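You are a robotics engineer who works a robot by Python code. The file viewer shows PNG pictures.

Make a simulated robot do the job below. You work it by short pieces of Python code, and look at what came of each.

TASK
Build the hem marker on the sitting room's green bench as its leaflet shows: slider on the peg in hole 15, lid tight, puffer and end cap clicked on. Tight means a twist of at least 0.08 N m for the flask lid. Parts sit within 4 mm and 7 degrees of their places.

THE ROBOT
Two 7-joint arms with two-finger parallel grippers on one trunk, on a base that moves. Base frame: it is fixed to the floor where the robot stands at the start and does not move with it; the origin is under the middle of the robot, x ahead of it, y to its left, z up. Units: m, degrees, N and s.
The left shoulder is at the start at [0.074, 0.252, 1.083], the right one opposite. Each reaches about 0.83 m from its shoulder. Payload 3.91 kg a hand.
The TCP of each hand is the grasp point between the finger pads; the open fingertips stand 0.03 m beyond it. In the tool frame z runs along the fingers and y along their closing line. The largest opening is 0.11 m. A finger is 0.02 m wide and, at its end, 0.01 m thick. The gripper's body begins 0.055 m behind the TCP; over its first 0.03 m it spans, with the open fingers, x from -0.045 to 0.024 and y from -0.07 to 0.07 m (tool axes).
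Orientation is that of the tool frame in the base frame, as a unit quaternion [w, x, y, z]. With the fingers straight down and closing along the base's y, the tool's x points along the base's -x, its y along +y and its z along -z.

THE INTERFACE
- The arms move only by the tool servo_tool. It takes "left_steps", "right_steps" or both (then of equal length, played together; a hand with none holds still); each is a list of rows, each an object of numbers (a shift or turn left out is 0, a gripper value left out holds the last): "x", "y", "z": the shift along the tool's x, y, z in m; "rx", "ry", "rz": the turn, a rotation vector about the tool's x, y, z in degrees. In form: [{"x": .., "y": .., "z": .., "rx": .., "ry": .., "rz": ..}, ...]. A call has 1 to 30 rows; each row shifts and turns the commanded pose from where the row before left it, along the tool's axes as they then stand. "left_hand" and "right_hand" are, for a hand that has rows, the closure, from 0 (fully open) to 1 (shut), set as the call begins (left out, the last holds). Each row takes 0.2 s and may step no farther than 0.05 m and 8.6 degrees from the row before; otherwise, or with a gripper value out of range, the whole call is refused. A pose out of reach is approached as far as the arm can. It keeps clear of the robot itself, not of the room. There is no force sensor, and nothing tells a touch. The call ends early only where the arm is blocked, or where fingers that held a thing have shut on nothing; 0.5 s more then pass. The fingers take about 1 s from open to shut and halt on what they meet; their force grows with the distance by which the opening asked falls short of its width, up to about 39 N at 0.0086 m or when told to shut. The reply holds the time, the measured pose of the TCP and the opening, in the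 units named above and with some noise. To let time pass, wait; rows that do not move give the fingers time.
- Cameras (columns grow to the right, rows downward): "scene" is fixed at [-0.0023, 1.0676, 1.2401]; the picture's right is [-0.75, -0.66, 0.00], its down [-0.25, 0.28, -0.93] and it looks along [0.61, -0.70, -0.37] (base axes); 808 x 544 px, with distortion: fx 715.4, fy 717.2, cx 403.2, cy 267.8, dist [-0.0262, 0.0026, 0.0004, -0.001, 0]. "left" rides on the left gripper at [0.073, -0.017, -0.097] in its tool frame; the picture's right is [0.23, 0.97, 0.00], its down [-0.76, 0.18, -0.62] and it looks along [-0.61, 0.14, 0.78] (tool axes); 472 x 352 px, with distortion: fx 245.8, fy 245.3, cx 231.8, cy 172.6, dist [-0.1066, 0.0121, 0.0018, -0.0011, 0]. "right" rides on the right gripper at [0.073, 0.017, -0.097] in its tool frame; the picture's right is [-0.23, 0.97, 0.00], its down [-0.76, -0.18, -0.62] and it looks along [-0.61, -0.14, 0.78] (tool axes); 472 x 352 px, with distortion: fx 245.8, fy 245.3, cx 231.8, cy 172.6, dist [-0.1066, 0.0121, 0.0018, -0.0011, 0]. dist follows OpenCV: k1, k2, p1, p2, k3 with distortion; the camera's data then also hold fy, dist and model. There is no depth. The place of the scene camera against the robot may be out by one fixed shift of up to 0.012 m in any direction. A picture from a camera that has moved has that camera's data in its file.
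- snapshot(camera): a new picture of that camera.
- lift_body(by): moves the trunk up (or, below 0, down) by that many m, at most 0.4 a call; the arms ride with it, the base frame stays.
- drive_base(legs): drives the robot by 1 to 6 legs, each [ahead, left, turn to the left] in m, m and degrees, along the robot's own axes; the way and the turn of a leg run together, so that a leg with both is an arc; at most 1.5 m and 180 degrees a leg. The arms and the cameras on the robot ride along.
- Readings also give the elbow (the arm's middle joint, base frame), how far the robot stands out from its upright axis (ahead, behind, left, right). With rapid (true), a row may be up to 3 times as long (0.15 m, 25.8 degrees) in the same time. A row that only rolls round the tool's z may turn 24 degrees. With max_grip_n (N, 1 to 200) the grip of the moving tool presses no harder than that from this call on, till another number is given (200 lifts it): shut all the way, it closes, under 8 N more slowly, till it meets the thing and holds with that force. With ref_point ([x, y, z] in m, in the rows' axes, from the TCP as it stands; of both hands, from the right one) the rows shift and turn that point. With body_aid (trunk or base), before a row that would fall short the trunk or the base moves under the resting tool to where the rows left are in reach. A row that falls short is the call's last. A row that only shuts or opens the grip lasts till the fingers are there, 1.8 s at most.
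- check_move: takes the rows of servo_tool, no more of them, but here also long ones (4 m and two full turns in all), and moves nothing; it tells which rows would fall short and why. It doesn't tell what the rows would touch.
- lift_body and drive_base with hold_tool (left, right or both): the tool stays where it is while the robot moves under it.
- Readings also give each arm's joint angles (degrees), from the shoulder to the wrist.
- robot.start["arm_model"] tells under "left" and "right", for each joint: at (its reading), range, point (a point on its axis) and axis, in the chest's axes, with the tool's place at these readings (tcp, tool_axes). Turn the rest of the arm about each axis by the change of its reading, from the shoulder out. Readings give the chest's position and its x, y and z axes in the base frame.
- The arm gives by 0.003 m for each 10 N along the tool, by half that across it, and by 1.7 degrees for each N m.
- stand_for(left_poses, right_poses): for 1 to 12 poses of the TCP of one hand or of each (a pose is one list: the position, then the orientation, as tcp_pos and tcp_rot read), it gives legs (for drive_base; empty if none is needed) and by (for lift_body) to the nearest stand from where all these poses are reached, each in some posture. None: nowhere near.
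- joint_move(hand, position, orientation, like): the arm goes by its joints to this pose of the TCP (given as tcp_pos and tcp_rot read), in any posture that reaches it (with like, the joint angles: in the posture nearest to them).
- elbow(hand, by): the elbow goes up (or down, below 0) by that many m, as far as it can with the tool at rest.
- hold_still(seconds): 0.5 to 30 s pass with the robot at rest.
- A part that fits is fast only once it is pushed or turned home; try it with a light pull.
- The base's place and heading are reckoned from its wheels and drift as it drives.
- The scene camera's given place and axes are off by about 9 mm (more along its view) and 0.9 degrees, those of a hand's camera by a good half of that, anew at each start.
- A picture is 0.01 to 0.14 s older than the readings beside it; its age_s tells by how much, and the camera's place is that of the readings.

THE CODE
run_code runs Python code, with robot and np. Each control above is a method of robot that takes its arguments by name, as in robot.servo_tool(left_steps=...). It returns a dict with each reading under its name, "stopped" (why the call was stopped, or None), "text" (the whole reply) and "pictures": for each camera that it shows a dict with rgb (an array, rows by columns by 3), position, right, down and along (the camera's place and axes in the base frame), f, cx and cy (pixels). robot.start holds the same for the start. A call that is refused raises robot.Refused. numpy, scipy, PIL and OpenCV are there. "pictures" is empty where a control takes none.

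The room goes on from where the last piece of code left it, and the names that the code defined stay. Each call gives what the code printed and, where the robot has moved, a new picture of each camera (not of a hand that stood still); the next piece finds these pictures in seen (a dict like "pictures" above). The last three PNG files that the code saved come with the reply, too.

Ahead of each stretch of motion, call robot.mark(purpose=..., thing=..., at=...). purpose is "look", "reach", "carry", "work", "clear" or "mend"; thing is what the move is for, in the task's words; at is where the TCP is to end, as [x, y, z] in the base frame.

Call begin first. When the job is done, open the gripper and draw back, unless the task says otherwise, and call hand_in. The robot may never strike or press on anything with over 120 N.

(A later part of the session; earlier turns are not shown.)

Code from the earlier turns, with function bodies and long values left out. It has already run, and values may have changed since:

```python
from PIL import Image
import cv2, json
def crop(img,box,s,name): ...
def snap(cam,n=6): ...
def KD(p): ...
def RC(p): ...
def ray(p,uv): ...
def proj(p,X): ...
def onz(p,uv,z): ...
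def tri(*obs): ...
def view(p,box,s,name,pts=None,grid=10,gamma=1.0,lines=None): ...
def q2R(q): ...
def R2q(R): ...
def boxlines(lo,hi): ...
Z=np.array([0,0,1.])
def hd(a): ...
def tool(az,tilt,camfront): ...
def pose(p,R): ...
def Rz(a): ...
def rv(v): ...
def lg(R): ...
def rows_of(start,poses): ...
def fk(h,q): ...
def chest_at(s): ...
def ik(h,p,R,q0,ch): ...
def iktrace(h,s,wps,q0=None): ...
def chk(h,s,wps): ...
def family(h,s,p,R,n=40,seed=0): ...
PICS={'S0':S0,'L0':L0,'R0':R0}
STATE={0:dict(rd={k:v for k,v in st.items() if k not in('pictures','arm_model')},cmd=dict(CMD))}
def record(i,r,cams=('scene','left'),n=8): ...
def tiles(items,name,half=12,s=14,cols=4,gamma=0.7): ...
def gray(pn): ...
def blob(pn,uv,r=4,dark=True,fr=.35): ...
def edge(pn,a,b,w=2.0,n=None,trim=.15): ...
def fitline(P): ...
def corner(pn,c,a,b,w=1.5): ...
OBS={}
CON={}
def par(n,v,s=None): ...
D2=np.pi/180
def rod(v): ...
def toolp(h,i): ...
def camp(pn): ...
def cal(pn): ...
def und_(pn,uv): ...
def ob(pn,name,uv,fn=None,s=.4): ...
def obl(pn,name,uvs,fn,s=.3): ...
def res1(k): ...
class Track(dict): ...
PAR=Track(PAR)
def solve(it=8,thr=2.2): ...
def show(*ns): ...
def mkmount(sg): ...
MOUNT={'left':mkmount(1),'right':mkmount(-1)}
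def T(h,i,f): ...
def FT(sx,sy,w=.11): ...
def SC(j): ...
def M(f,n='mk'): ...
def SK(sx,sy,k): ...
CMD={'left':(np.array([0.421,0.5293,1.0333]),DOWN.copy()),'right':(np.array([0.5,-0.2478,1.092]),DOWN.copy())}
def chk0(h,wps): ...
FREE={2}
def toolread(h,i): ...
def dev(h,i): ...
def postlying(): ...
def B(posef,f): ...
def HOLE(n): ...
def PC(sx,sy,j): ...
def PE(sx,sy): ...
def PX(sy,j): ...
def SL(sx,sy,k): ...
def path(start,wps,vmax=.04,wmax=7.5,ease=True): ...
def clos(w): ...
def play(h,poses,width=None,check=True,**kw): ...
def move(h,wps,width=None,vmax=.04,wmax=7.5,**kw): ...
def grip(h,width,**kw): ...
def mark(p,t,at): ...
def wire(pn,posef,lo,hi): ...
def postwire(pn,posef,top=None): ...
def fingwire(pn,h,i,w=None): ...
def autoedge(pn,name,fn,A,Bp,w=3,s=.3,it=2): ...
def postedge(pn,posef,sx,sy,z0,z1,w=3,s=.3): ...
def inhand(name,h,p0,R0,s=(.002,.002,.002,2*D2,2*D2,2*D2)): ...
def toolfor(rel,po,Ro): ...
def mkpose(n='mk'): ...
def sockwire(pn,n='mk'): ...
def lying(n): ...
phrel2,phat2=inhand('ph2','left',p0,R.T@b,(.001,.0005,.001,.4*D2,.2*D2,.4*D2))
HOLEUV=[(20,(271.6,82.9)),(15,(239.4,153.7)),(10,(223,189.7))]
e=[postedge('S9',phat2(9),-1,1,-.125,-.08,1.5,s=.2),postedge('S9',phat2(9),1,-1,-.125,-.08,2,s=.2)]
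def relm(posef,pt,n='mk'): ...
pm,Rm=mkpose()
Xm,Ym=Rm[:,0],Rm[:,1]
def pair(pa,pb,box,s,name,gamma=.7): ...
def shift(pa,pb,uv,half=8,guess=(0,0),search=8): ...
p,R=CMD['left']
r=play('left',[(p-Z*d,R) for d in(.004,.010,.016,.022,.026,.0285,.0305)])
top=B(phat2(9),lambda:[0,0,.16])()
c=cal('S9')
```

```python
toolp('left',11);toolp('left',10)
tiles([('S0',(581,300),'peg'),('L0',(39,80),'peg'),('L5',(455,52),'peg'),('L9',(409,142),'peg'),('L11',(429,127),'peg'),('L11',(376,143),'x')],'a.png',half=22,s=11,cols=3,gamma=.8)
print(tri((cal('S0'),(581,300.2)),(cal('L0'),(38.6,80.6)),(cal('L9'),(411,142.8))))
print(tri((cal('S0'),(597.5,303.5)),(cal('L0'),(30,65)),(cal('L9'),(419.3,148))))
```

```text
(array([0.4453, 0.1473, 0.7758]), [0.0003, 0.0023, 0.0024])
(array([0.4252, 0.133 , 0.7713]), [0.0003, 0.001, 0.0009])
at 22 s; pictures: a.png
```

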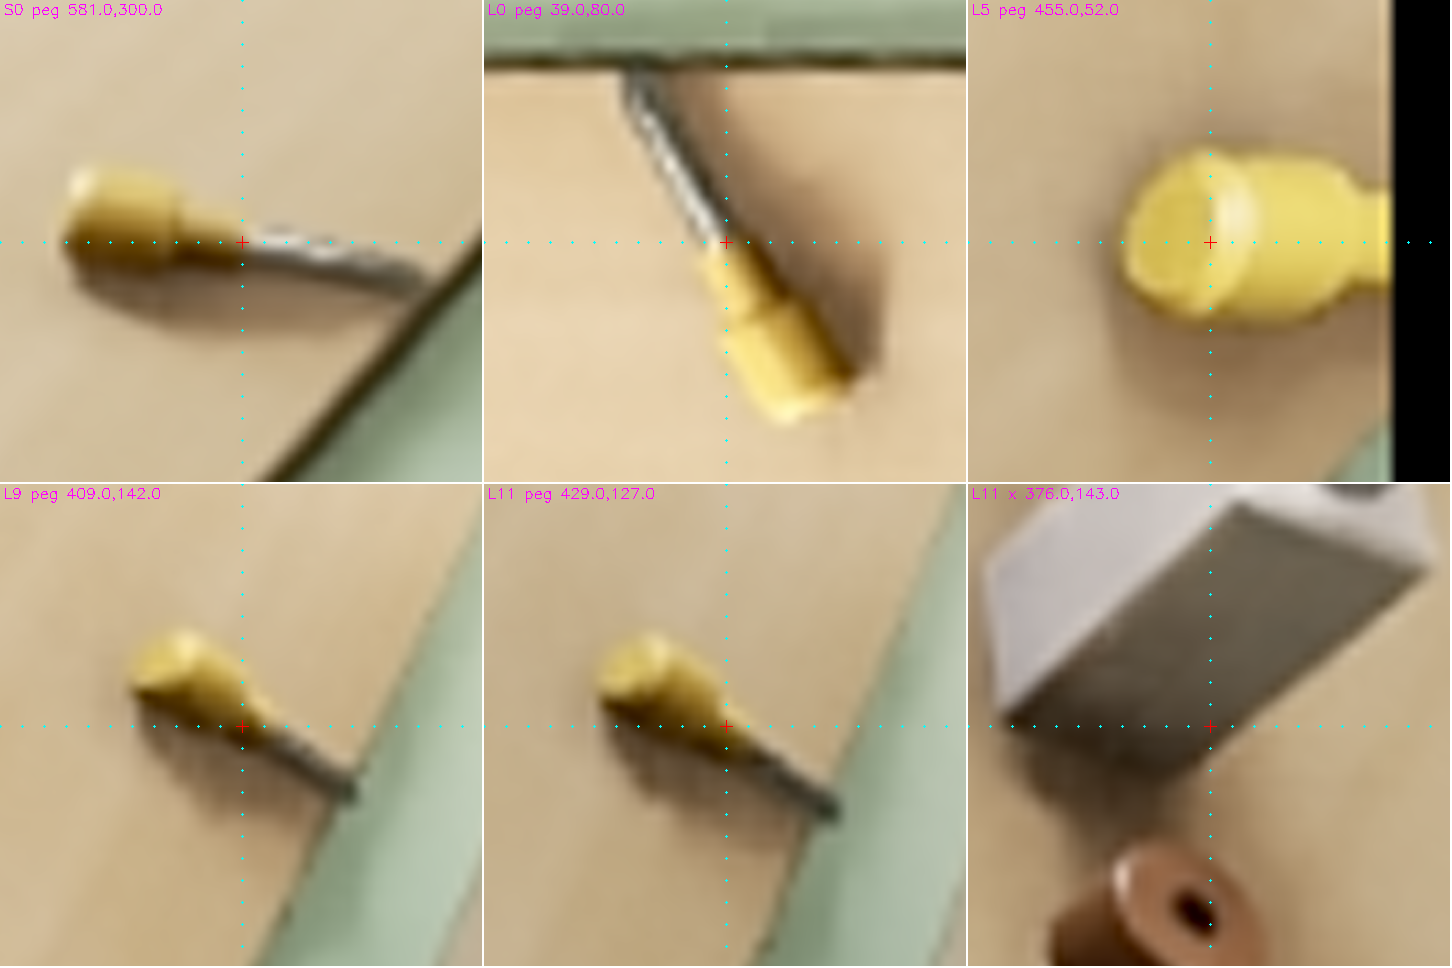

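```python
zb=PAR['boardFL'][2]
for pn,a,b in [('S0',(570.5,297.7),(597.7,303.6)),('L0',(44.3,90.5),(30.3,65)),('L9',(405.2,138.2),(419.3,148.1))]:
    A=onz(cal(pn),a,zb+.007);Bp=onz(cal(pn),b,zb+.007);print(pn,A,Bp,np.degrees(np.arctan2(*(Bp-A)[1::-1]))%360,np.linalg.norm(Bp-A))
def segdist(a,b,c,d):
    t=np.linspace(0,1,25)[:,None];P=a+t*(b-a);Q=c+t*(d-c);return np.linalg.norm(P[:,None]-Q[None],axis=2).min()
def handpts(h,w):
    sg=1 if h=='left' else -1;P=[]
    for lo,hi in [((-.024,-.062,-.115),(.024,.062,-.055)),((-.045,-.022,-.115),(-.02,.022,-.055)),((-.01,w/2,-.055),(.01,w/2+.015,0)),((-.01,w/2,0),(.01,w/2+.01,.03)),((-.01,-w/2-.015,-.055),(.01,-w/2,0)),((-.01,-w/2-.01,0),(.01,-w/2,.03)),((-.035,-.035,-.16),(.035,.035,-.115))]:
        for a,b in boxlines(lo,hi): P+=[a+t*(b-a) for t in np.linspace(0,1,12)]
    c=MOUNT[h][0]+PAR['c'+h][:3]*.5
    for a,b in boxlines((-.018,-.018,-.032),(.018,.018,.002)): P+=[c+MOUNT[h][1]@(a+t*(b-a)) for t in np.linspace(0,1,5)]
    return np.array(P)
def boxdist(P,p,R,lo,hi):
    Q=(P-p)@R;return np.linalg.norm(np.maximum(0,np.maximum(np.array(lo)-Q,Q-np.array(hi))),axis=1).min()
def lastrd(): return STATE[max(STATE)]['rd']
def armcheck(h,ps,w=.05,step=2,rd=None,q=None,ch=None):
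    rd=rd or lastrd();ch=ch or (np.array(rd['chest position']),np.array(rd['chest axes']).T);q=np.array(rd[h+'_joint angles'] if q is None else q,float);pm,Rm=mkpose(MK);HP=handpts(h,w)
    for i,(p,R) in enumerate(ps):
        q,e=ik(h,p,R,q,ch)
        if i%step==0 or i==len(ps)-1:
            pts=[ch[0]+ch[1]@x for x in fk(h,q)[2]];W=p+HP@R.T
            print(i,np.round(p,3),np.round(q).astype(int),round(e,1),'elb',np.round(pts[3],2),'fore-post %.3f hand-post %.3f low %.3f'%(segdist(pts[3],pts[5],pm,pm+Z*.265),boxdist(W,pm,Rm,(-.012,-.005,0),(.012,.005,.262)),W[:,2].min()))
    return q
MK='mk'
HEAD=np.array([.4595,.1555,zb+.007]);AZG=213
Rpg=tool(AZG,40,True);GP=np.array([-.0047,0,.026]);Ppg=HEAD-Rpg@GP
p,R=CMD['left'];start=(p+Z*.0035,R)
wps=[(start[0]-Ym*.055+Z*.008,R,.025),((0.405,0.56,0.93),tool(300,52,True)),((0.385,0.38,0.94),tool(268,42,True)),((0.44,0.22,0.91),tool(230,40,True)),(Ppg+Z*.05,Rpg,.03)]
ps=path(start,wps);print(len(ps),chk0('left',ps));armcheck('left',ps,.045)
```

```text
S0 [0.4641 0.1458 0.7739] [0.4223 0.138  0.7739] 190.47375532904928 0.04258253963082058
L0 [0.4634 0.1501 0.7739] [0.4251 0.1348 0.7739] 201.74406303228326 0.04124939827777839
L9 [0.4575 0.1513 0.7739] [0.4253 0.1392 0.7739] 200.57044203228494 0.034484912168508075
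22 every row is in reach
0 [0.511 0.596 0.909] [ 135  105 -118  102  153  -43   96] 0.0 elb [0.08 0.68 1.05] fore-post 0.207 hand-post 0.006 low 0.888
2 [0.479 0.619 0.915] [ 135  110 -115  101  152  -49   96] 0.0 elb [0.05 0.67 1.05] fore-post 0.246 hand-post 0.036 low 0.895
4 [0.433 0.597 0.924] [ 129  115 -106  108  143  -56  101] 0.0 elb [0.03 0.66 1.06] fore-post 0.255 hand-post 0.050 low 0.900
6 [0.403 0.552 0.931] [125 115 -98 117 134 -64 108] 0.0 elb [0.03 0.66 1.07] fore-post 0.228 hand-post 0.078 low 0.904
8 [0.392 0.488 0.936] [124 111 -95 126 130 -66 113] 0.0 elb [0.05 0.67 1.08] fore-post 0.186 hand-post 0.083 low 0.908
10 [0.386 0.412 0.939] [124 102 -93 134 126 -66 118] 0.0 elb [0.1  0.68 1.08] fore-post 0.158 hand-post 0.095 low 0.911
12 [0.388 0.349 0.939] [124  88 -93 136 124 -65 122] 0.0 elb [0.18 0.68 1.08] fore-post 0.159 hand-post 0.120 low 0.910
14 [0.407 0.291 0.931] [123  72 -94 131 124 -65 120] 0.0 elb [0.27 0.66 1.09] fore-post 0.162 hand-post 0.164 low 0.901
16 [0.431 0.24  0.917] [121  56 -94 122 124 -68 113] 0.0 elb [0.35 0.61 1.08] fore-post 0.141 hand-post 0.200 low 0.888
18 [0.45  0.2   0.897] [118  44 -94 113 125 -72 105] 0.0 elb [0.4  0.56 1.07] fore-post 0.125 hand-post 0.244 low 0.867
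20 [0.467 0.168 0.857] [115  34 -96 102 123 -75  95] 0.0 elb [0.43 0.51 1.05] fore-post 0.120 hand-post 0.288 low 0.828
21 [0.47  0.163 0.847] [114  32 -96  99 123 -76  93] 0.0 elb [0.43 0.5  1.04] fore-post 0.122 hand-post 0.294 low 0.817
at 22 s; pictures: scene
```

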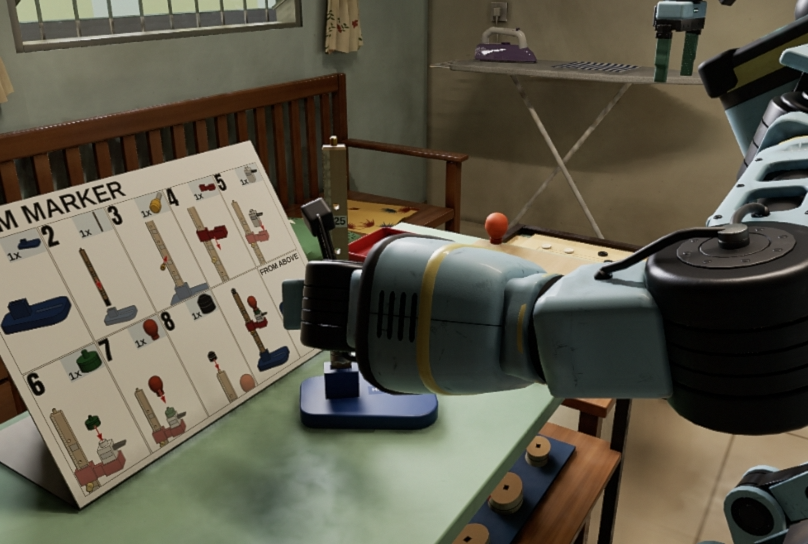

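```python
HEAD=np.array([.462,.150,zb+.007]);AZG=201
Rpg=tool(AZG,40,True);Ppg=HEAD-Rpg@GP
p,R=CMD['left']
mark('clear','post',p-Ym*.055)
r=play('left',[(p+Z*.003,R)],check=False)
r=grip('left',.048)
wps=[(CMD['left'][0]-Ym*.055+Z*.008,R,.025),((0.405,0.56,0.93),tool(300,52,True)),((0.385,0.38,0.94),tool(264,42,True)),((0.44,0.22,0.91),tool(222,40,True)),(Ppg+Z*.04,Rpg,.03)]
mark('reach','peg',Ppg)
r=move('left',wps)
record(12,r);FREE.add(12);dev('left',12);print(r['left_elbow'])
view(PICS['L12'],(170,70,300,220),8,'a.png',pts=proj(cal('L12'),[HEAD,HEAD+hd(AZG)*.042]))
view(PICS['S12'],(300,125,380,385),5,'b.png',gamma=.6)
```

```text
tcp-cmd mm [-0.3 -1.1 -0.7] deg [ 0.18 -0.    0.03] | cam [ 0.9 -1.9 -1.5] [0.09 0.04 0.1 ] | w 0.0477 q [112.0, 25.5, -95.4, 92.2, 121.8, -84.0, 83.6] stopped None
[0.4455, 0.4663, 1.0341]
at 29 s; pictures: scene, left, a.png, b.png
```

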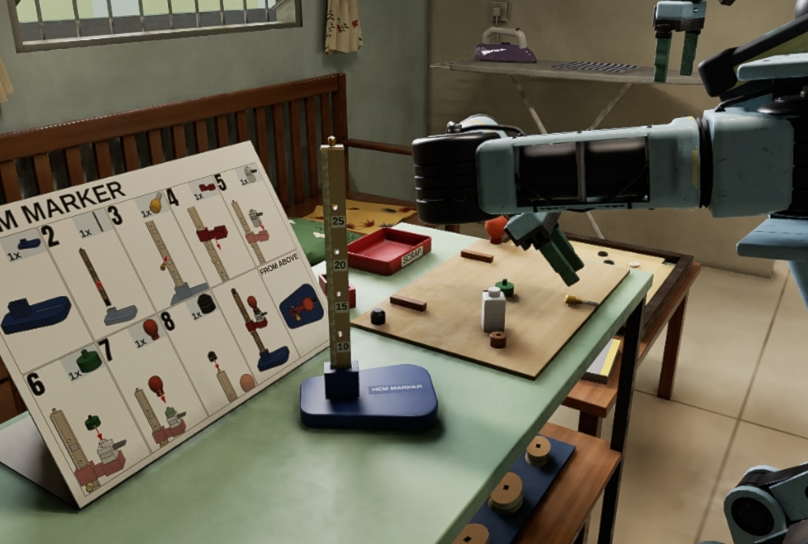

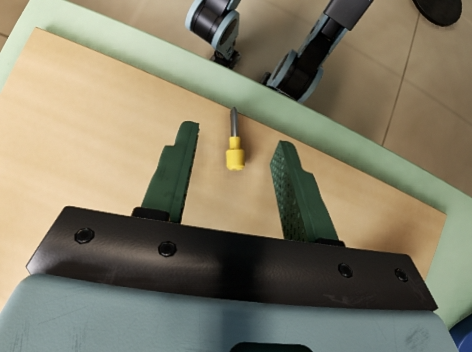

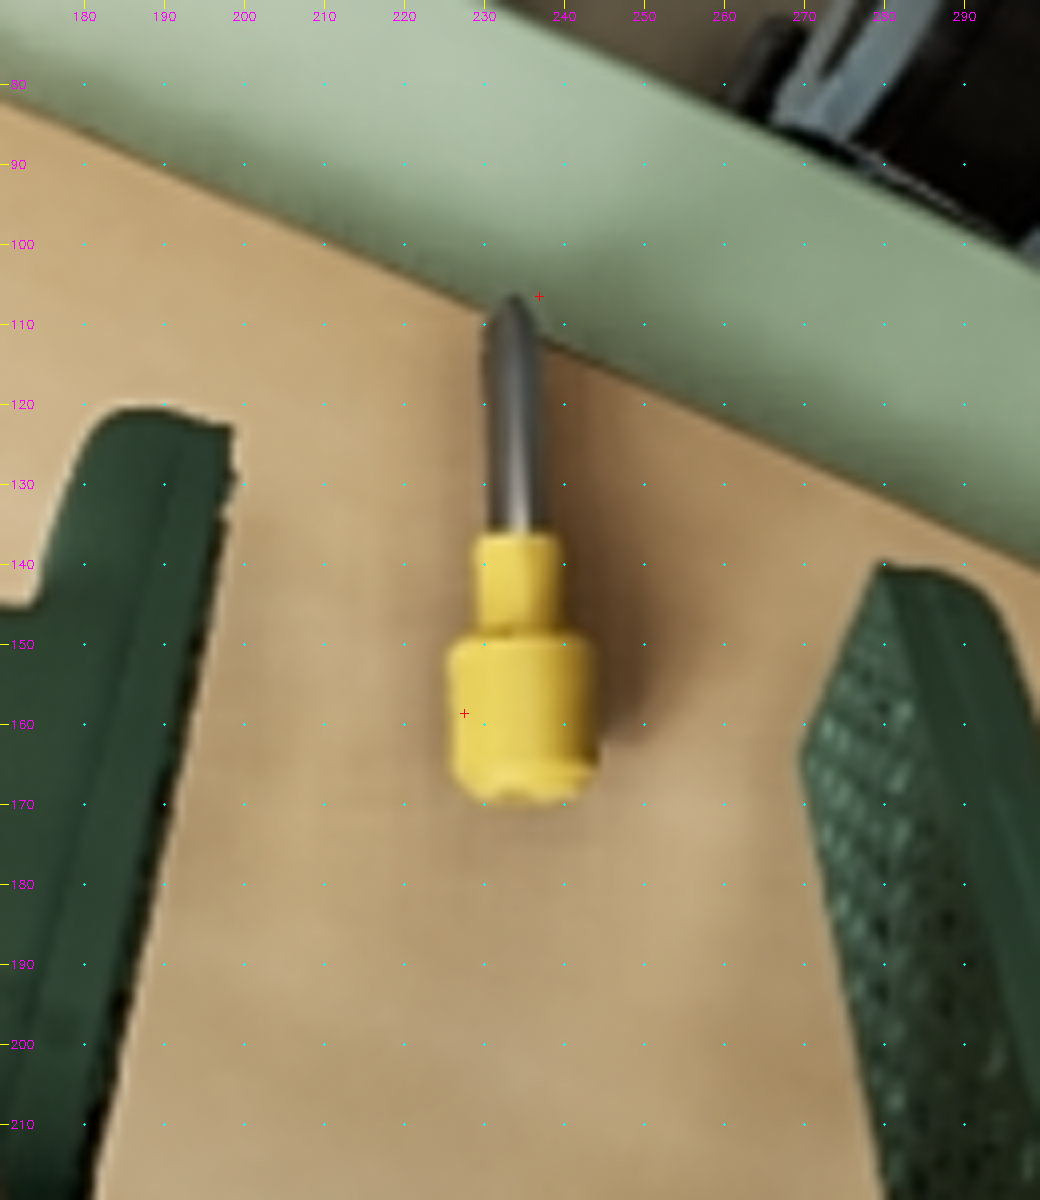

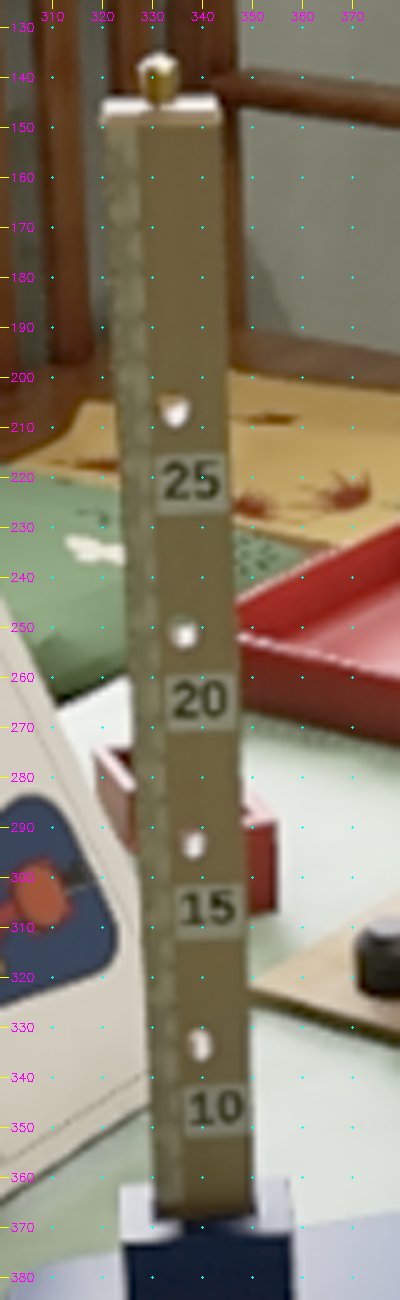

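```python
c=cal('L12')
tiles([('L12',proj(c,PAR[k])[0],k) for k in('boardNL','boardNR')]+[('S12',(331.5,144),'top'),('S12',(338,293.3),'h15')],'b.png',half=14,s=13)
par('pg',[.461,.153,zb+.007,211*D2]);par('pgd',[.0405,.0175,-.008,.008],.003)
CON['pgz']=lambda:(PAR['pg'][2]-PAR['boardFL'][2]-.007)/.0003
AX=lambda:[[-.01,0,0],[.04,0,0]]
def midline(pn,a,b,hw,w=1.5,n=5):
    a=np.array(a,float);b=np.array(b,float);t=(b-a)/np.linalg.norm(b-a);nr=np.array([-t[1],t[0]])
    e1=edge(pn,a+nr*hw,b+nr*hw,w,n=n,trim=0);e2=edge(pn,a-nr*hw,b-nr*hw,w,n=n,trim=0);print(pn,'width px',np.linalg.norm(e1-e2,axis=1).round(2));return (e1+e2)/2
obl('L12','pin',midline('L12',(233.8,115),(234.2,133),3.8),M(AX,'pg'));obl('L12','head',midline('L12',(234.9,152),(235.1,164),9.4),M(AX,'pg'))
ob('L12','tip',(233.7,106.2),M(lambda:[PAR['pgd'][0],0,0],'pg'));ob('L12','sh',(234.2,136.3),M(lambda:[PAR['pgd'][1],0,0],'pg'));ob('L12','end',(235.1,169.6),M(lambda:[PAR['pgd'][2],0,0],'pg'));ob('L12','hf',(234.7,149.3),M(lambda:[PAR['pgd'][3],0,0],'pg'))
ob('S0','tip',(598.3,303.4),M(lambda:[PAR['pgd'][0],0,0],'pg'),s=.6);obl('S0','pegax',np.array([(570.5,297.7),(581,300),(590,301.9)]),M(AX,'pg'),s=.4)
obl('L0','pegax',np.array([(44.6,90.5),(38.6,80.6),(31,66.5)]),M(AX,'pg'),s=.5)
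solve(thr=3);show('pg','pgd','nleft12','boardFL');print(np.degrees(PAR['pg'][3]))
view(PICS['S12'],(520,235,610,315),11,'a.png',lines=fingwire('S12','left',12),gamma=.6)
```

```text
L12 width px [7.77 7.37 7.09 6.55 6.04]
L12 width px [17.67 17.52 17.11 19.22 18.26]
chi2 180.0 n 404
  big ('S0', 'pegax') [-4.9 -1.4  1.4]
  big ('L0', 'pegax') [-4.3 -2.2  2. ]
pg [0.4593 0.1546 0.7742 3.7122] +- [0.0014 0.001  0.0005 0.0066]
pgd [ 0.0414  0.0176 -0.0084  0.0074] +- [0.0015 0.0015 0.0015 0.0015]
nleft12 [ 0.0001 -0.0002 -0.      0.0001 -0.      0.0002] +- [0.0005 0.0005 0.0005 0.0017 0.0017 0.0017]
boardFL [0.674  0.4168 0.7671] +- [0.0005 0.0005 0.0005]
212.69215895734754
at 29 s; pictures: b.png, a.png
```

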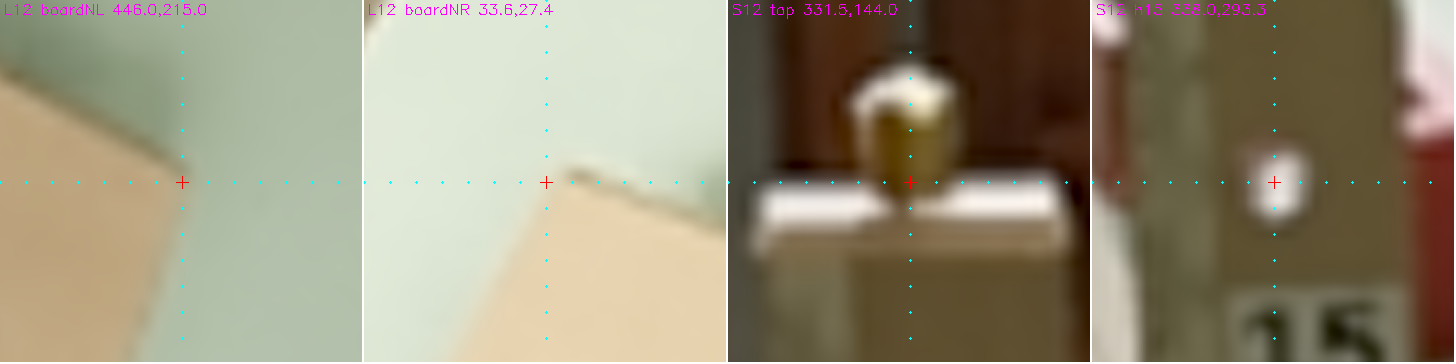

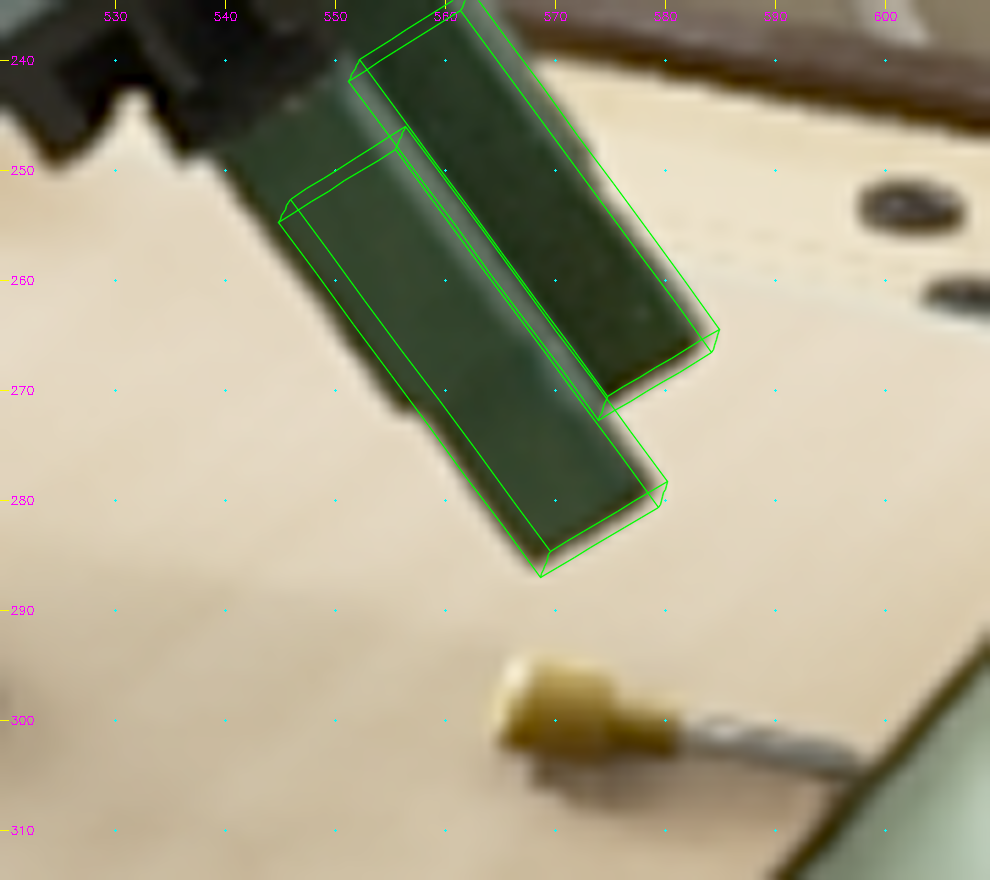

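```python
for k in [1,2,3,4,5,6,7,8,12]: print(k,STATE[k]['rd']['time'],shift('S0',f'S{k}',(570,299),6,search=3),shift('S0',f'S{k}',(593,303),5,search=3))
for k in [('S0','tip'),('S0','pegax'),('L0','pegax')]: del OBS[k]
par('pgp',[.1],.3)
def pegly():
    m=PAR['pg'];return m[:3],rod([0,0,m[3]])@rod([0,PAR['pgp'][0],0])
PGP=lambda j:(lambda:[PAR['pgd'][j],0,0])
for k in('pin','head'): obl('L12',k,OBS[('L12',k)][4],B(pegly,AX))
for j,k in enumerate(('tip','sh','end','hf')): ob('L12',k,OBS[('L12',k)][4],B(pegly,PGP(j)))
ob('L12','boardNL',(446.6,214.7),s=.7);ob('L12','boardNR',(34.5,26.4),s=.7)
obl('S12','pin',midline('S12',(583,301.6),(594,303.2),1.8,w=1),B(pegly,AX),s=.25)
obl('S12','head',np.array([(570.5,299.3),(578,300.7)]),B(pegly,AX),s=.3)
ob('S12','sh',(581.3,301.2),B(pegly,PGP(1)))
CON['pgz']=lambda:(B(pegly,lambda:[PAR['pgd'][3],0,-.007])()[2]-PAR['boardFL'][2])/.0003
solve(thr=3);show('pg','pgp','pgd','nleft12','boardFL');print(np.degrees(PAR['pg'][3]),np.degrees(PAR['pgp']),B(pegly,PGP(0))())
tiles([(f'S{k}',(581,301),'') for k in(0,4,5,8,12)],'a.png',half=20,s=12,cols=3)
```

```text
1 1.9 (0.1, -0.3, 0.993) (-0.2, -0.2, 0.981)
2 6.2 (0.1, -0.3, 0.993) (-0.2, -0.2, 0.981)
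3 8.0 (0.1, -0.3, 0.993) (-0.3, -0.2, 0.982)
4 8.8 (0.2, 0.1, 0.989) (-0.6, 0.0, 0.978)
5 10.8 (0.4, 0.5, 0.982) (-1.0, 0.0, 0.961)
6 12.8 (0.3, 0.5, 0.984) (-1.0, 0.0, 0.962)
7 13.7 (0.3, 0.5, 0.984) (-1.0, 0.0, 0.962)
8 14.7 (0.4, 0.5, 0.982) (-1.0, 0.0, 0.962)
12 28.9 (0.6, 0.1, 0.964) (-1.0, 0.1, 0.955)
S12 width px [3.19 2.62 3.98 3.63 3.92]
chi2 120.9 n 408
pg [0.4594 0.1546 0.7753 3.695 ] +- [0.0013 0.0009 0.0006 0.0067]
pgp [0.1254] +- [0.0166]
pgd [ 0.0425  0.0173 -0.0089  0.0071] +- [0.0015 0.0015 0.0015 0.0015]
nleft12 [ 0.0004  0.     -0.0002  0.0002 -0.0003 -0.0001] +- [0.0004 0.0005 0.0004 0.0016 0.0017 0.0014]
boardFL [0.674  0.4167 0.7672] +- [0.0005 0.0005 0.0005]
211.70611411419588 [7.1856] [0.4235 0.1324 0.7699]
at 29 s; pictures: a.png
```

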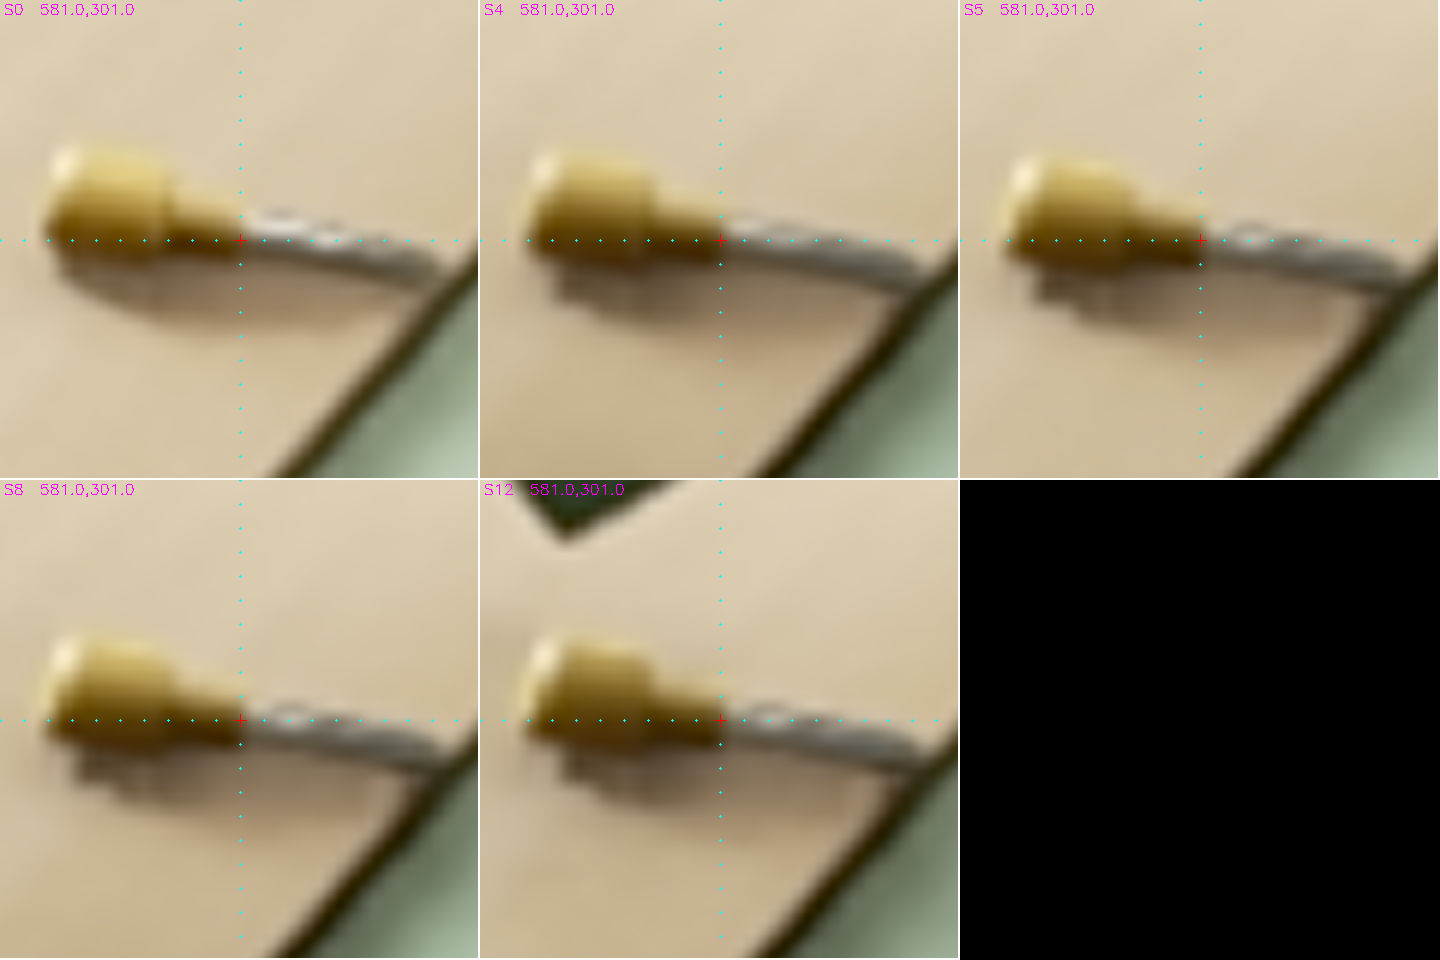

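```python
HEAD=B(pegly,lambda:[(PAR['pgd'][2]+PAR['pgd'][3])/2,0,0])();AZG=np.degrees(PAR['pg'][3])
Rpg=tool(AZG,35,True);GP=np.array([-.0033,0,.0255]);Ppg=HEAD-Rpg@GP
off=toolp('left',12)[0]-CMD['left'][0];print(off,(Ppg+Rpg@[-.0095,0,.0299])[2]-PAR['boardFL'][2])
r=move('left',[(Ppg-off+Z*.012,Rpg,.015),(Ppg-off,Rpg,.008)],width=.034)
record(13,r);FREE.add(13);dev('left',13)
def pegwire(pn,posef):
    c=cal(pn);p,R=posef();ax=R[:,0];d=PAR['pgd'];n=np.cross(ax,p-c['position']);n/=np.linalg.norm(n)
    pr=[(d[2],.007),(d[3],.007),(d[3],.004),(d[1],.004),(d[1],.00275),(d[0]-.004,.00275),(d[0],.001)]
    return [proj(c,[p+ax*a+n*b for a,b in pr]+[p+ax*a-n*b for a,b in pr[::-1]]+[p+ax*pr[0][0]+n*pr[0][1]])]
view(PICS['L13'],(190,50,300,190),8,'a.png',lines=pegwire('L13',pegly))
view(PICS['S13'],(535,265,610,320),13,'b.png',lines=fingwire('S13','left',13)+pegwire('S13',pegly),gamma=.6)
```

```text
[ 0.0006 -0.001  -0.0009] 0.0009718110386116585
tcp-cmd mm [ 1.3 -1.4 -1.1] deg [-0.03 -0.29 -0.02] | cam [ 0.4 -1.5 -1.1] [-0.17 -0.07 -0.04] | w 0.0339 q [111.2, 30.0, -99.2, 98.6, 115.1, -72.7, 92.7] stopped None
at 30 s; pictures: scene, left, a.png, b.png
```

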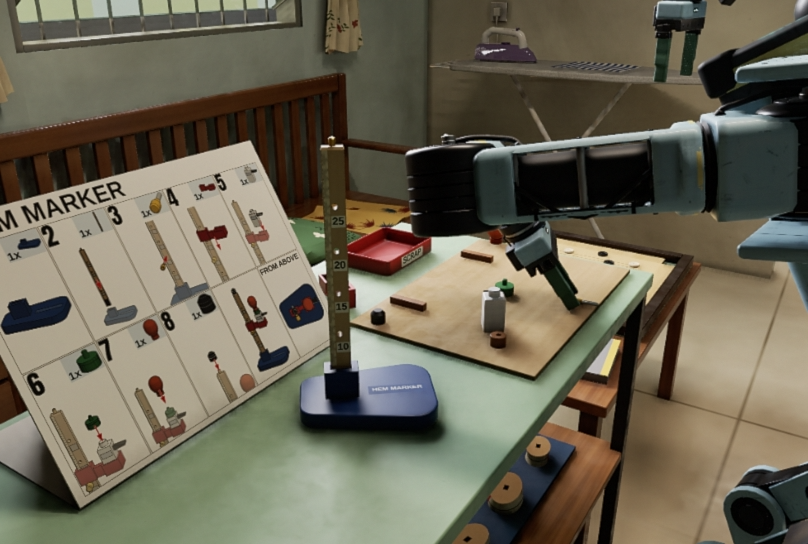

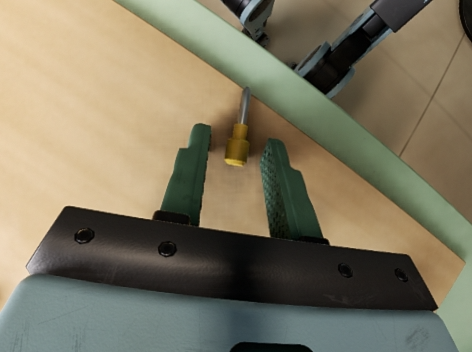

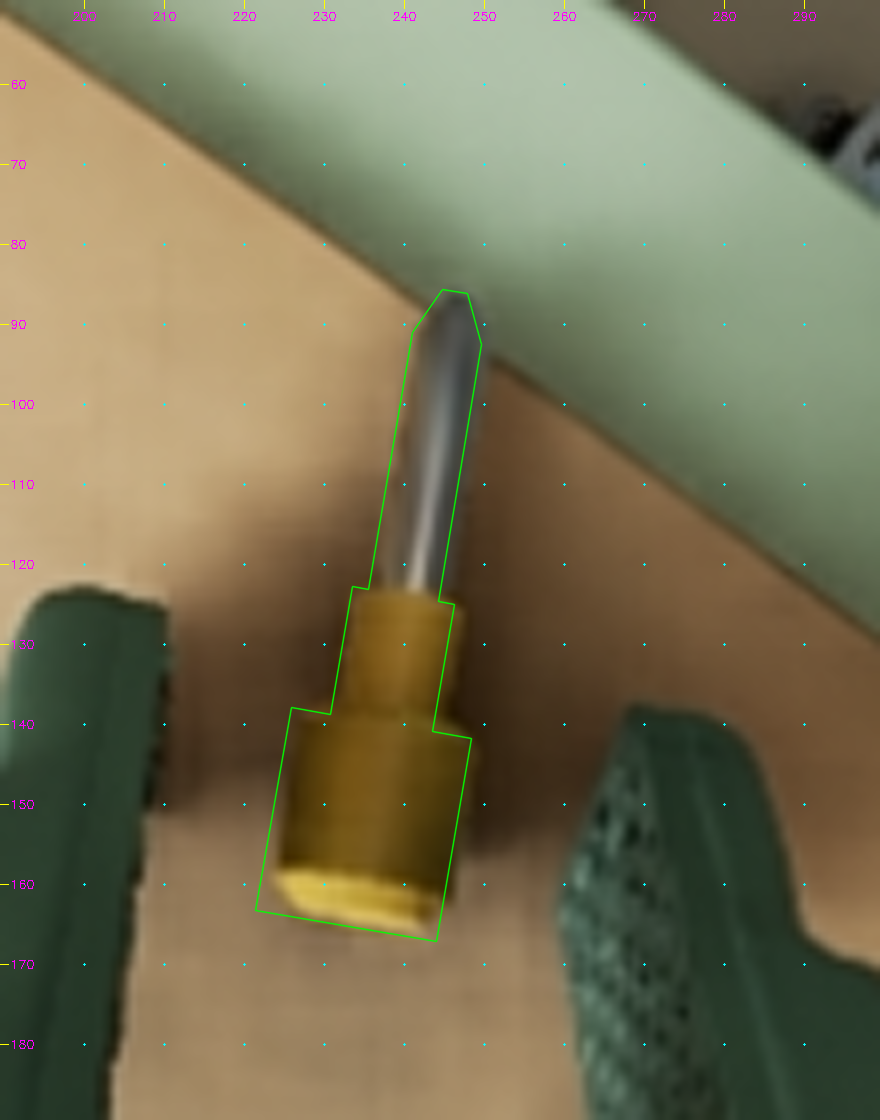

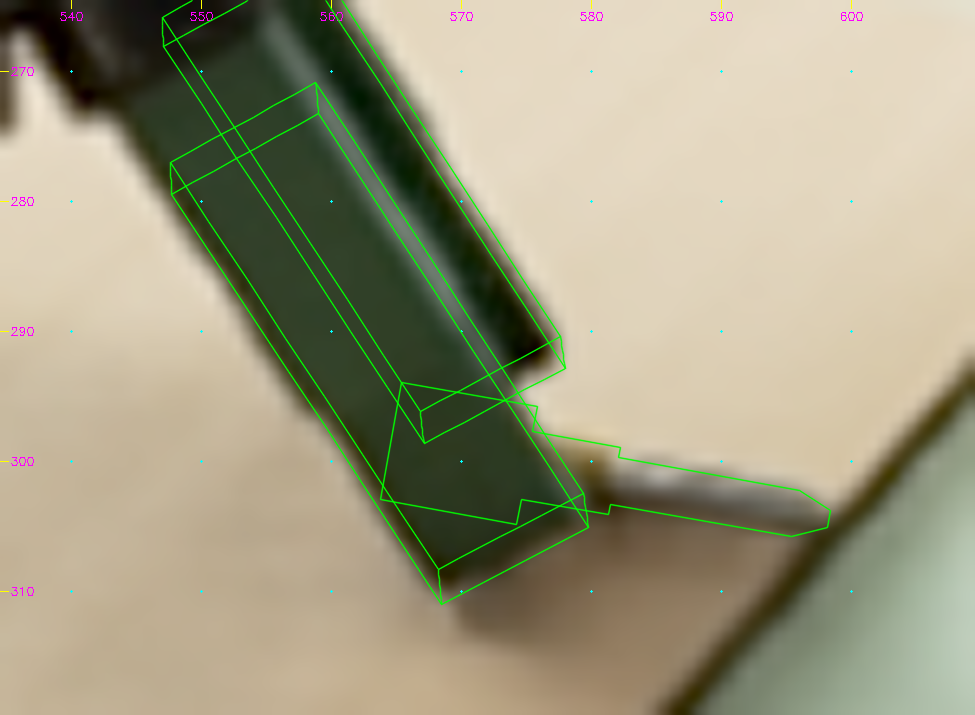

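```python
r=play('left',[CMD['left']]*2,0.0,check=False)
record(14,r);FREE.add(14);dev('left',14)
pair('L13','L14',(205,75,285,180),9,'a.png',.6);pair('S13','S14',(555,280,605,320),14,'b.png')
view(PICS['L14'],(205,75,285,180),11,'c.png',gamma=.6,grid=5)
print(shift('L13','L14',(245,103),6),shift('S13','S14',(590,303),4,search=3))
```

```text
tcp-cmd mm [ 1.4 -1.  -1.2] deg [ 0.12 -0.02 -0.11] | cam [ 0.5 -1.1 -1.1] [-0.08  0.01 -0.03] | w 0.0121 q [111.2, 29.9, -99.2, 98.5, 115.1, -72.8, 92.7] stopped None
(-1.8, 4.1, 0.955) (1.0, -0.1, 0.992)
at 31 s; pictures: scene, left, a.png, b.png, c.png
```

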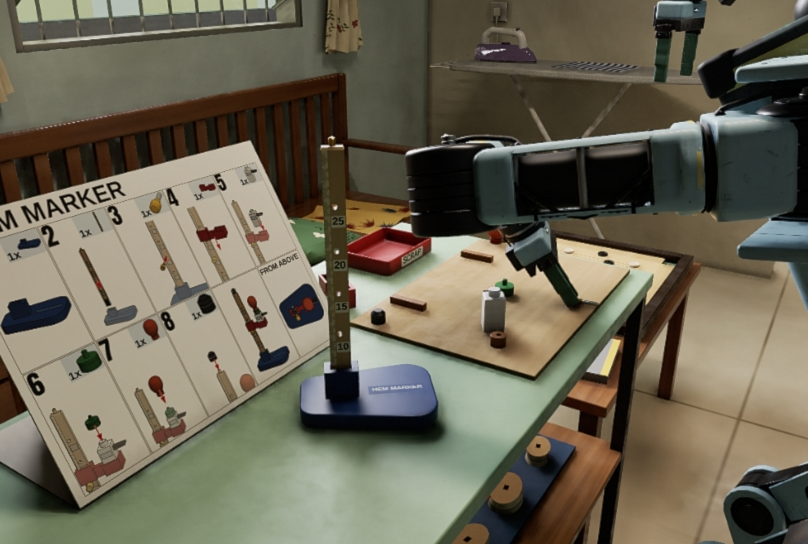

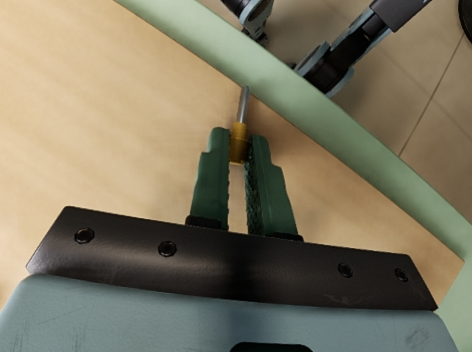

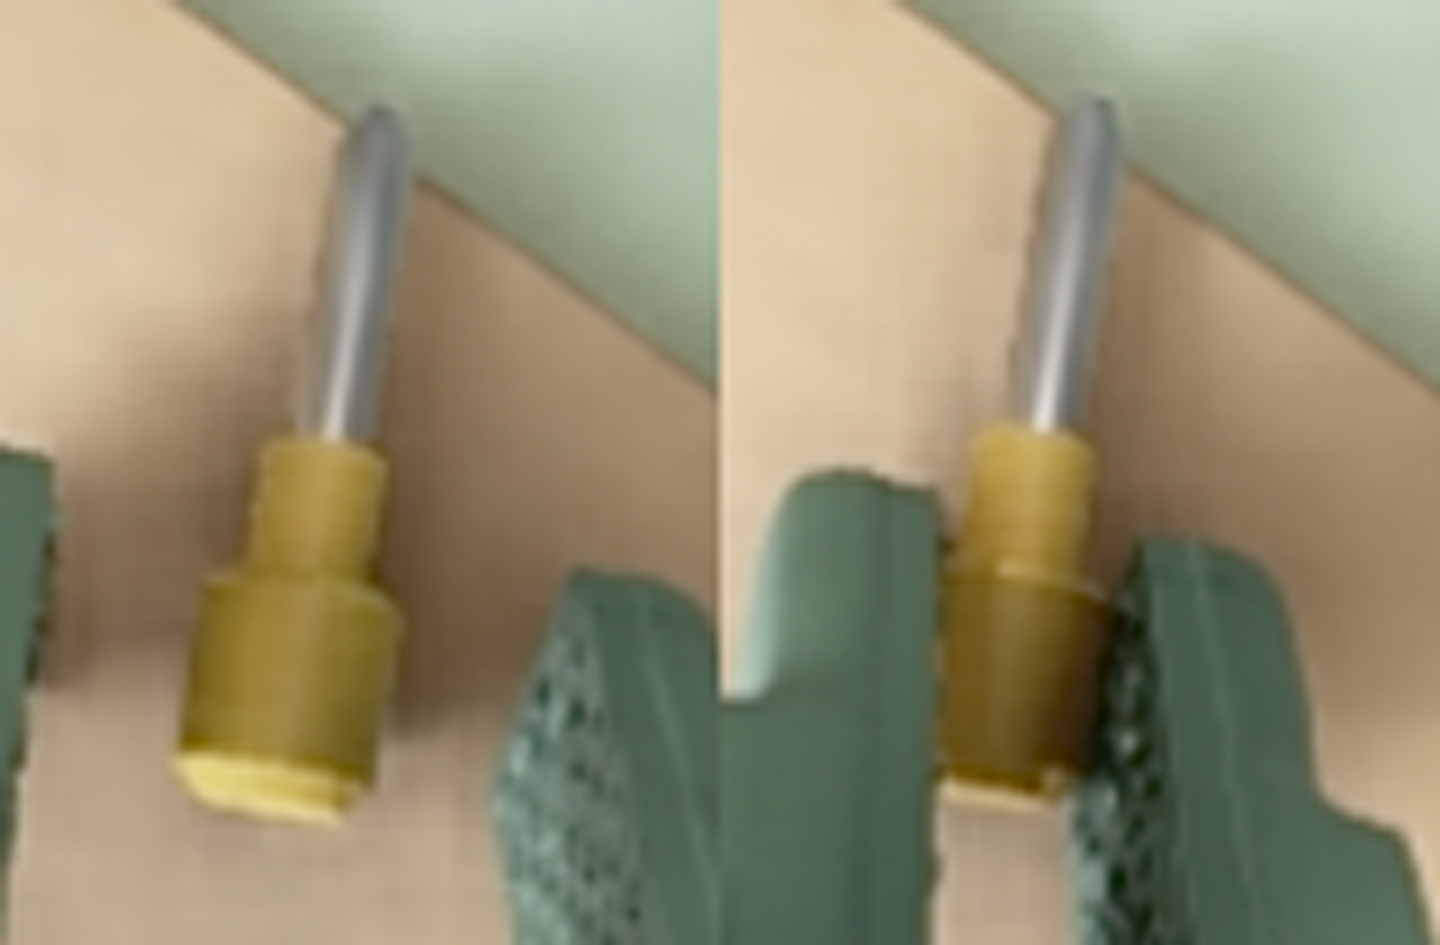

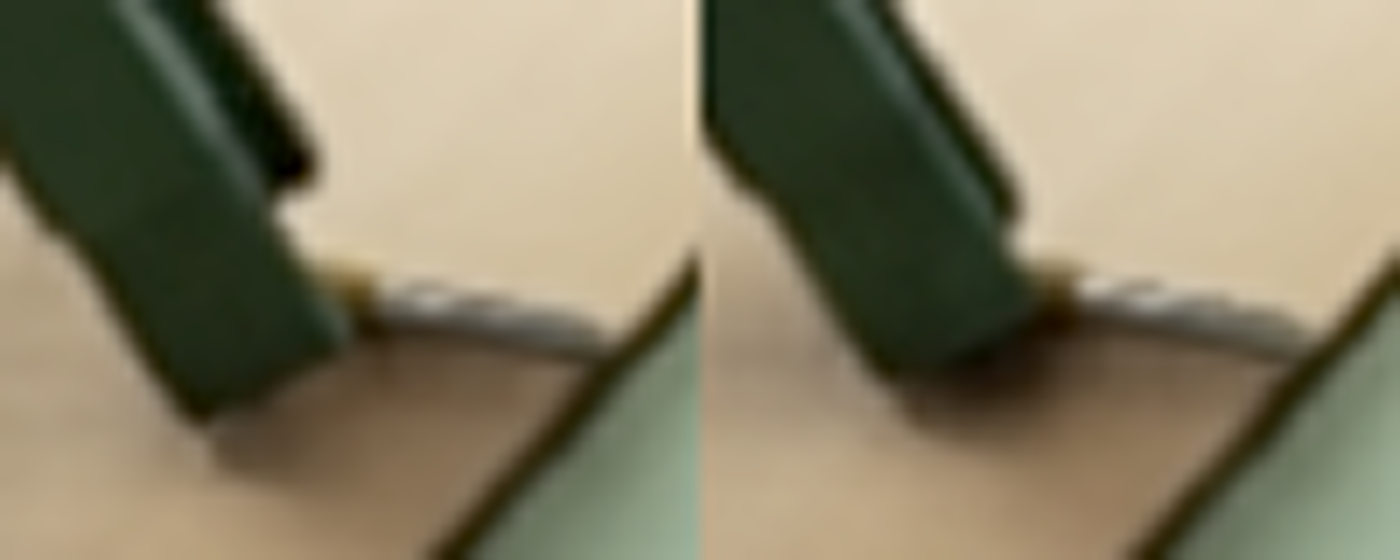

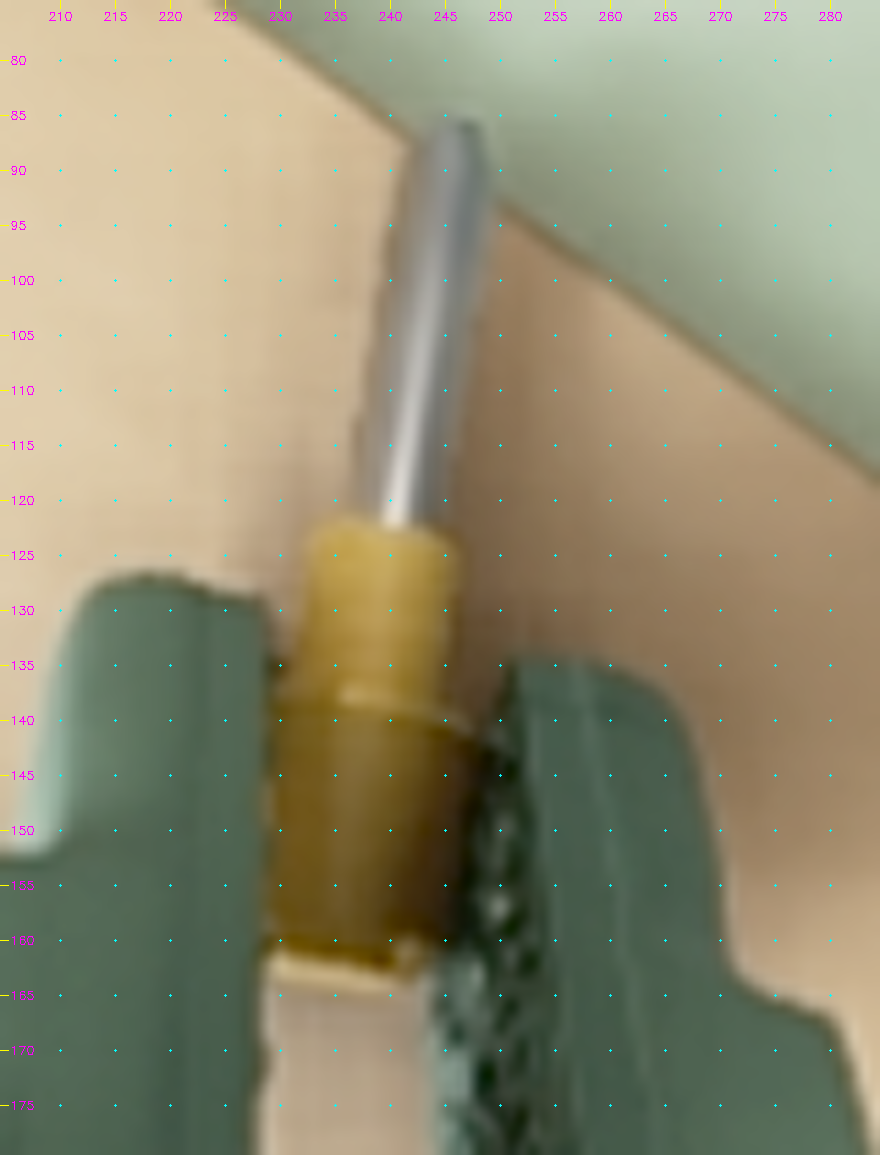

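```python
p,R=toolp('left',13);a,b=pegly();p0=R.T@(a-p);p0[1]=0
gprel,gpat=inhand('gp','left',p0,R.T@b,(.001,.0004,.001,.01*D2,2*D2,1*D2))
ob('L13','tip',(247.1,86.4),B(pegly,PGP(0)));ob('L13','sh',(240.6,123.9),B(pegly,PGP(1)));ob('L13','end',(234.4,165),B(pegly,PGP(2)))
PEGUV=[(0,(246.2,85.2)),(1,(239.6,122.6)),(2,(233.6,164))]
for j,uv in PEGUV: ob('L14',f'g{j}',uv,B(gpat(14),PGP(j)),s=.4 if j<2 else .8)
CON['gpz']=lambda:(B(gpat(14),lambda:[[PAR['pgd'][3],0,-.007],[PAR['pgd'][0]-.004,0,-.00275]])()[:,2]-PAR['boardFL'][2])/.0003
CON['pgz2']=lambda:(B(pegly,lambda:[PAR['pgd'][0]-.004,0,-.00275])()[2]-PAR['boardFL'][2])/.0003
def standing(n,mk='mk'):
    if n not in PAR: par(n,[0,0,0,0,0],[.0002,.0002,.5*D2,.5*D2,1*D2])
    def f():
        pm,Rm=mkpose(mk);d=PAR[n];R=Rm@rod(d[2:]);return pm+Rm@[d[0],d[1],-.017]+R@[0,0,.017+PAR['h15'][0]],R
    return f
par('h15',[.0955],.001);ps12=standing('ps12')
for sx,sy in[(-1,1),(1,-1)]:
    postedge('S12',ps12,sx,sy,-.08,-.03,1.5);postedge('S12',ps12,sx,sy,.115,.15,1.5)
sh=shift('S9','S12',(329,101),7,(2,44));print(sh)
par('topf',[0,0,.1592],[.001,.002,.001])
ob('S9','topf',(328.9,102.0),B(phat2(9),lambda:PAR['topf']),s=.2);ob('S12','topf',(328.9+sh[0],102.0+sh[1]),B(ps12,lambda:PAR['topf']),s=.2)
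ob('S12','h15',(338.2,293.1),B(ps12,HOLE(15)),s=.6)
solve(thr=3);show('gp','pgd','ps12','h15','mk','topf');print(gprel())
def pegtarget(posef,gap,rel):
    hp,Rp=posef();hole=hp+Rp@HOLE(15)();Ro=np.array([Rp[:,1],-Rp[:,0],Rp[:,2]]).T
    return toolfor(rel,hole-Rp[:,1]*(gap+PAR['pgd'][0]),Ro)
tg=pegtarget(ps12,.010,gprel());print(tg[0],np.degrees(np.arccos(-tg[1][2,2])))
wps=[(CMD['left'][0]+[-.004,.004,.04],CMD['left'][1],.02),((0.43,0.23,0.90),tool(228,38,True)),((0.385,0.38,0.935),tool(264,40,True)),((0.405,0.56,0.935),tool(305,42,True)),(tg[0]-Ym*.03,tg[1],.03),(tg[0],tg[1],.015)]
ps=path(CMD['left'],wps);print(len(ps),chk0('left',ps));armcheck('left',ps+[pegtarget(ps12,-.0255,gprel())],.014,3)
```

```text
(2.5, 43.7, 0.965)
chi2 135.5 n 437
gp [ 0.0002 -0.0001  0.0001  0.     -0.0098 -0.0044] +- [0.0007 0.0002 0.0007 0.0002 0.0115 0.0099]
pgd [ 0.043   0.0179 -0.0083  0.0076] +- [0.0009 0.0009 0.0009 0.0009]
ps12 [-0.     -0.     -0.0017  0.0012 -0.0105] +- [0.0002 0.0002 0.0078 0.0012 0.0149]
h15 [0.0954] +- [0.0006]
mk [0.5317 0.5713 0.8142 3.9744] +- [0.0004 0.0004 0.0004 0.007 ]
topf [-0.0003  0.0019  0.1619] +- [0.0002 0.0019 0.0005]
(array([-0.0024, -0.0001,  0.0264]), array([[ 0.7351, -0.0059,  0.6779],
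       [-0.0034, -1.    , -0.0051],
       [ 0.6779,  0.0015, -0.7351]]))
[0.4776 0.6212 0.9307] 42.58253386423756
21 every row is in reach
0 [0.469 0.163 0.809] [112  31 -99 100 116 -73  94] 0.0 elb [0.44 0.49 1.03] fore-post 0.124 hand-post 0.299 low 0.779
3 [0.444 0.201 0.882] [118  43 -95 113 121 -73 104] 0.0 elb [0.4  0.55 1.07] fore-post 0.125 hand-post 0.251 low 0.852
6 [0.404 0.294 0.922] [122  70 -93 130 123 -68 116] 0.0 elb [0.28 0.65 1.08] fore-post 0.159 hand-post 0.164 low 0.893
9 [0.385 0.389 0.935] [123  95 -92 135 124 -68 119] 0.0 elb [0.14 0.68 1.08] fore-post 0.151 hand-post 0.104 low 0.906
12 [0.393 0.49  0.935] [123 111 -92 128 124 -66 120] 0.0 elb [0.05 0.67 1.08] fore-post 0.186 hand-post 0.083 low 0.906
15 [0.413 0.585 0.934] [123 115 -92 117 123 -64 122] 0.0 elb [0.03 0.66 1.08] fore-post 0.228 hand-post 0.076 low 0.905
18 [0.462 0.64  0.931] [123 108 -93 104 123 -61 123] 0.0 elb [0.06 0.68 1.08] fore-post 0.226 hand-post 0.065 low 0.902
21 [0.504 0.597 0.931] [122 102 -93 107 119 -56 132] 0.0 elb [0.1  0.68 1.08] fore-post 0.167 hand-post 0.005 low 0.902
at 31 s; pictures: scene
```

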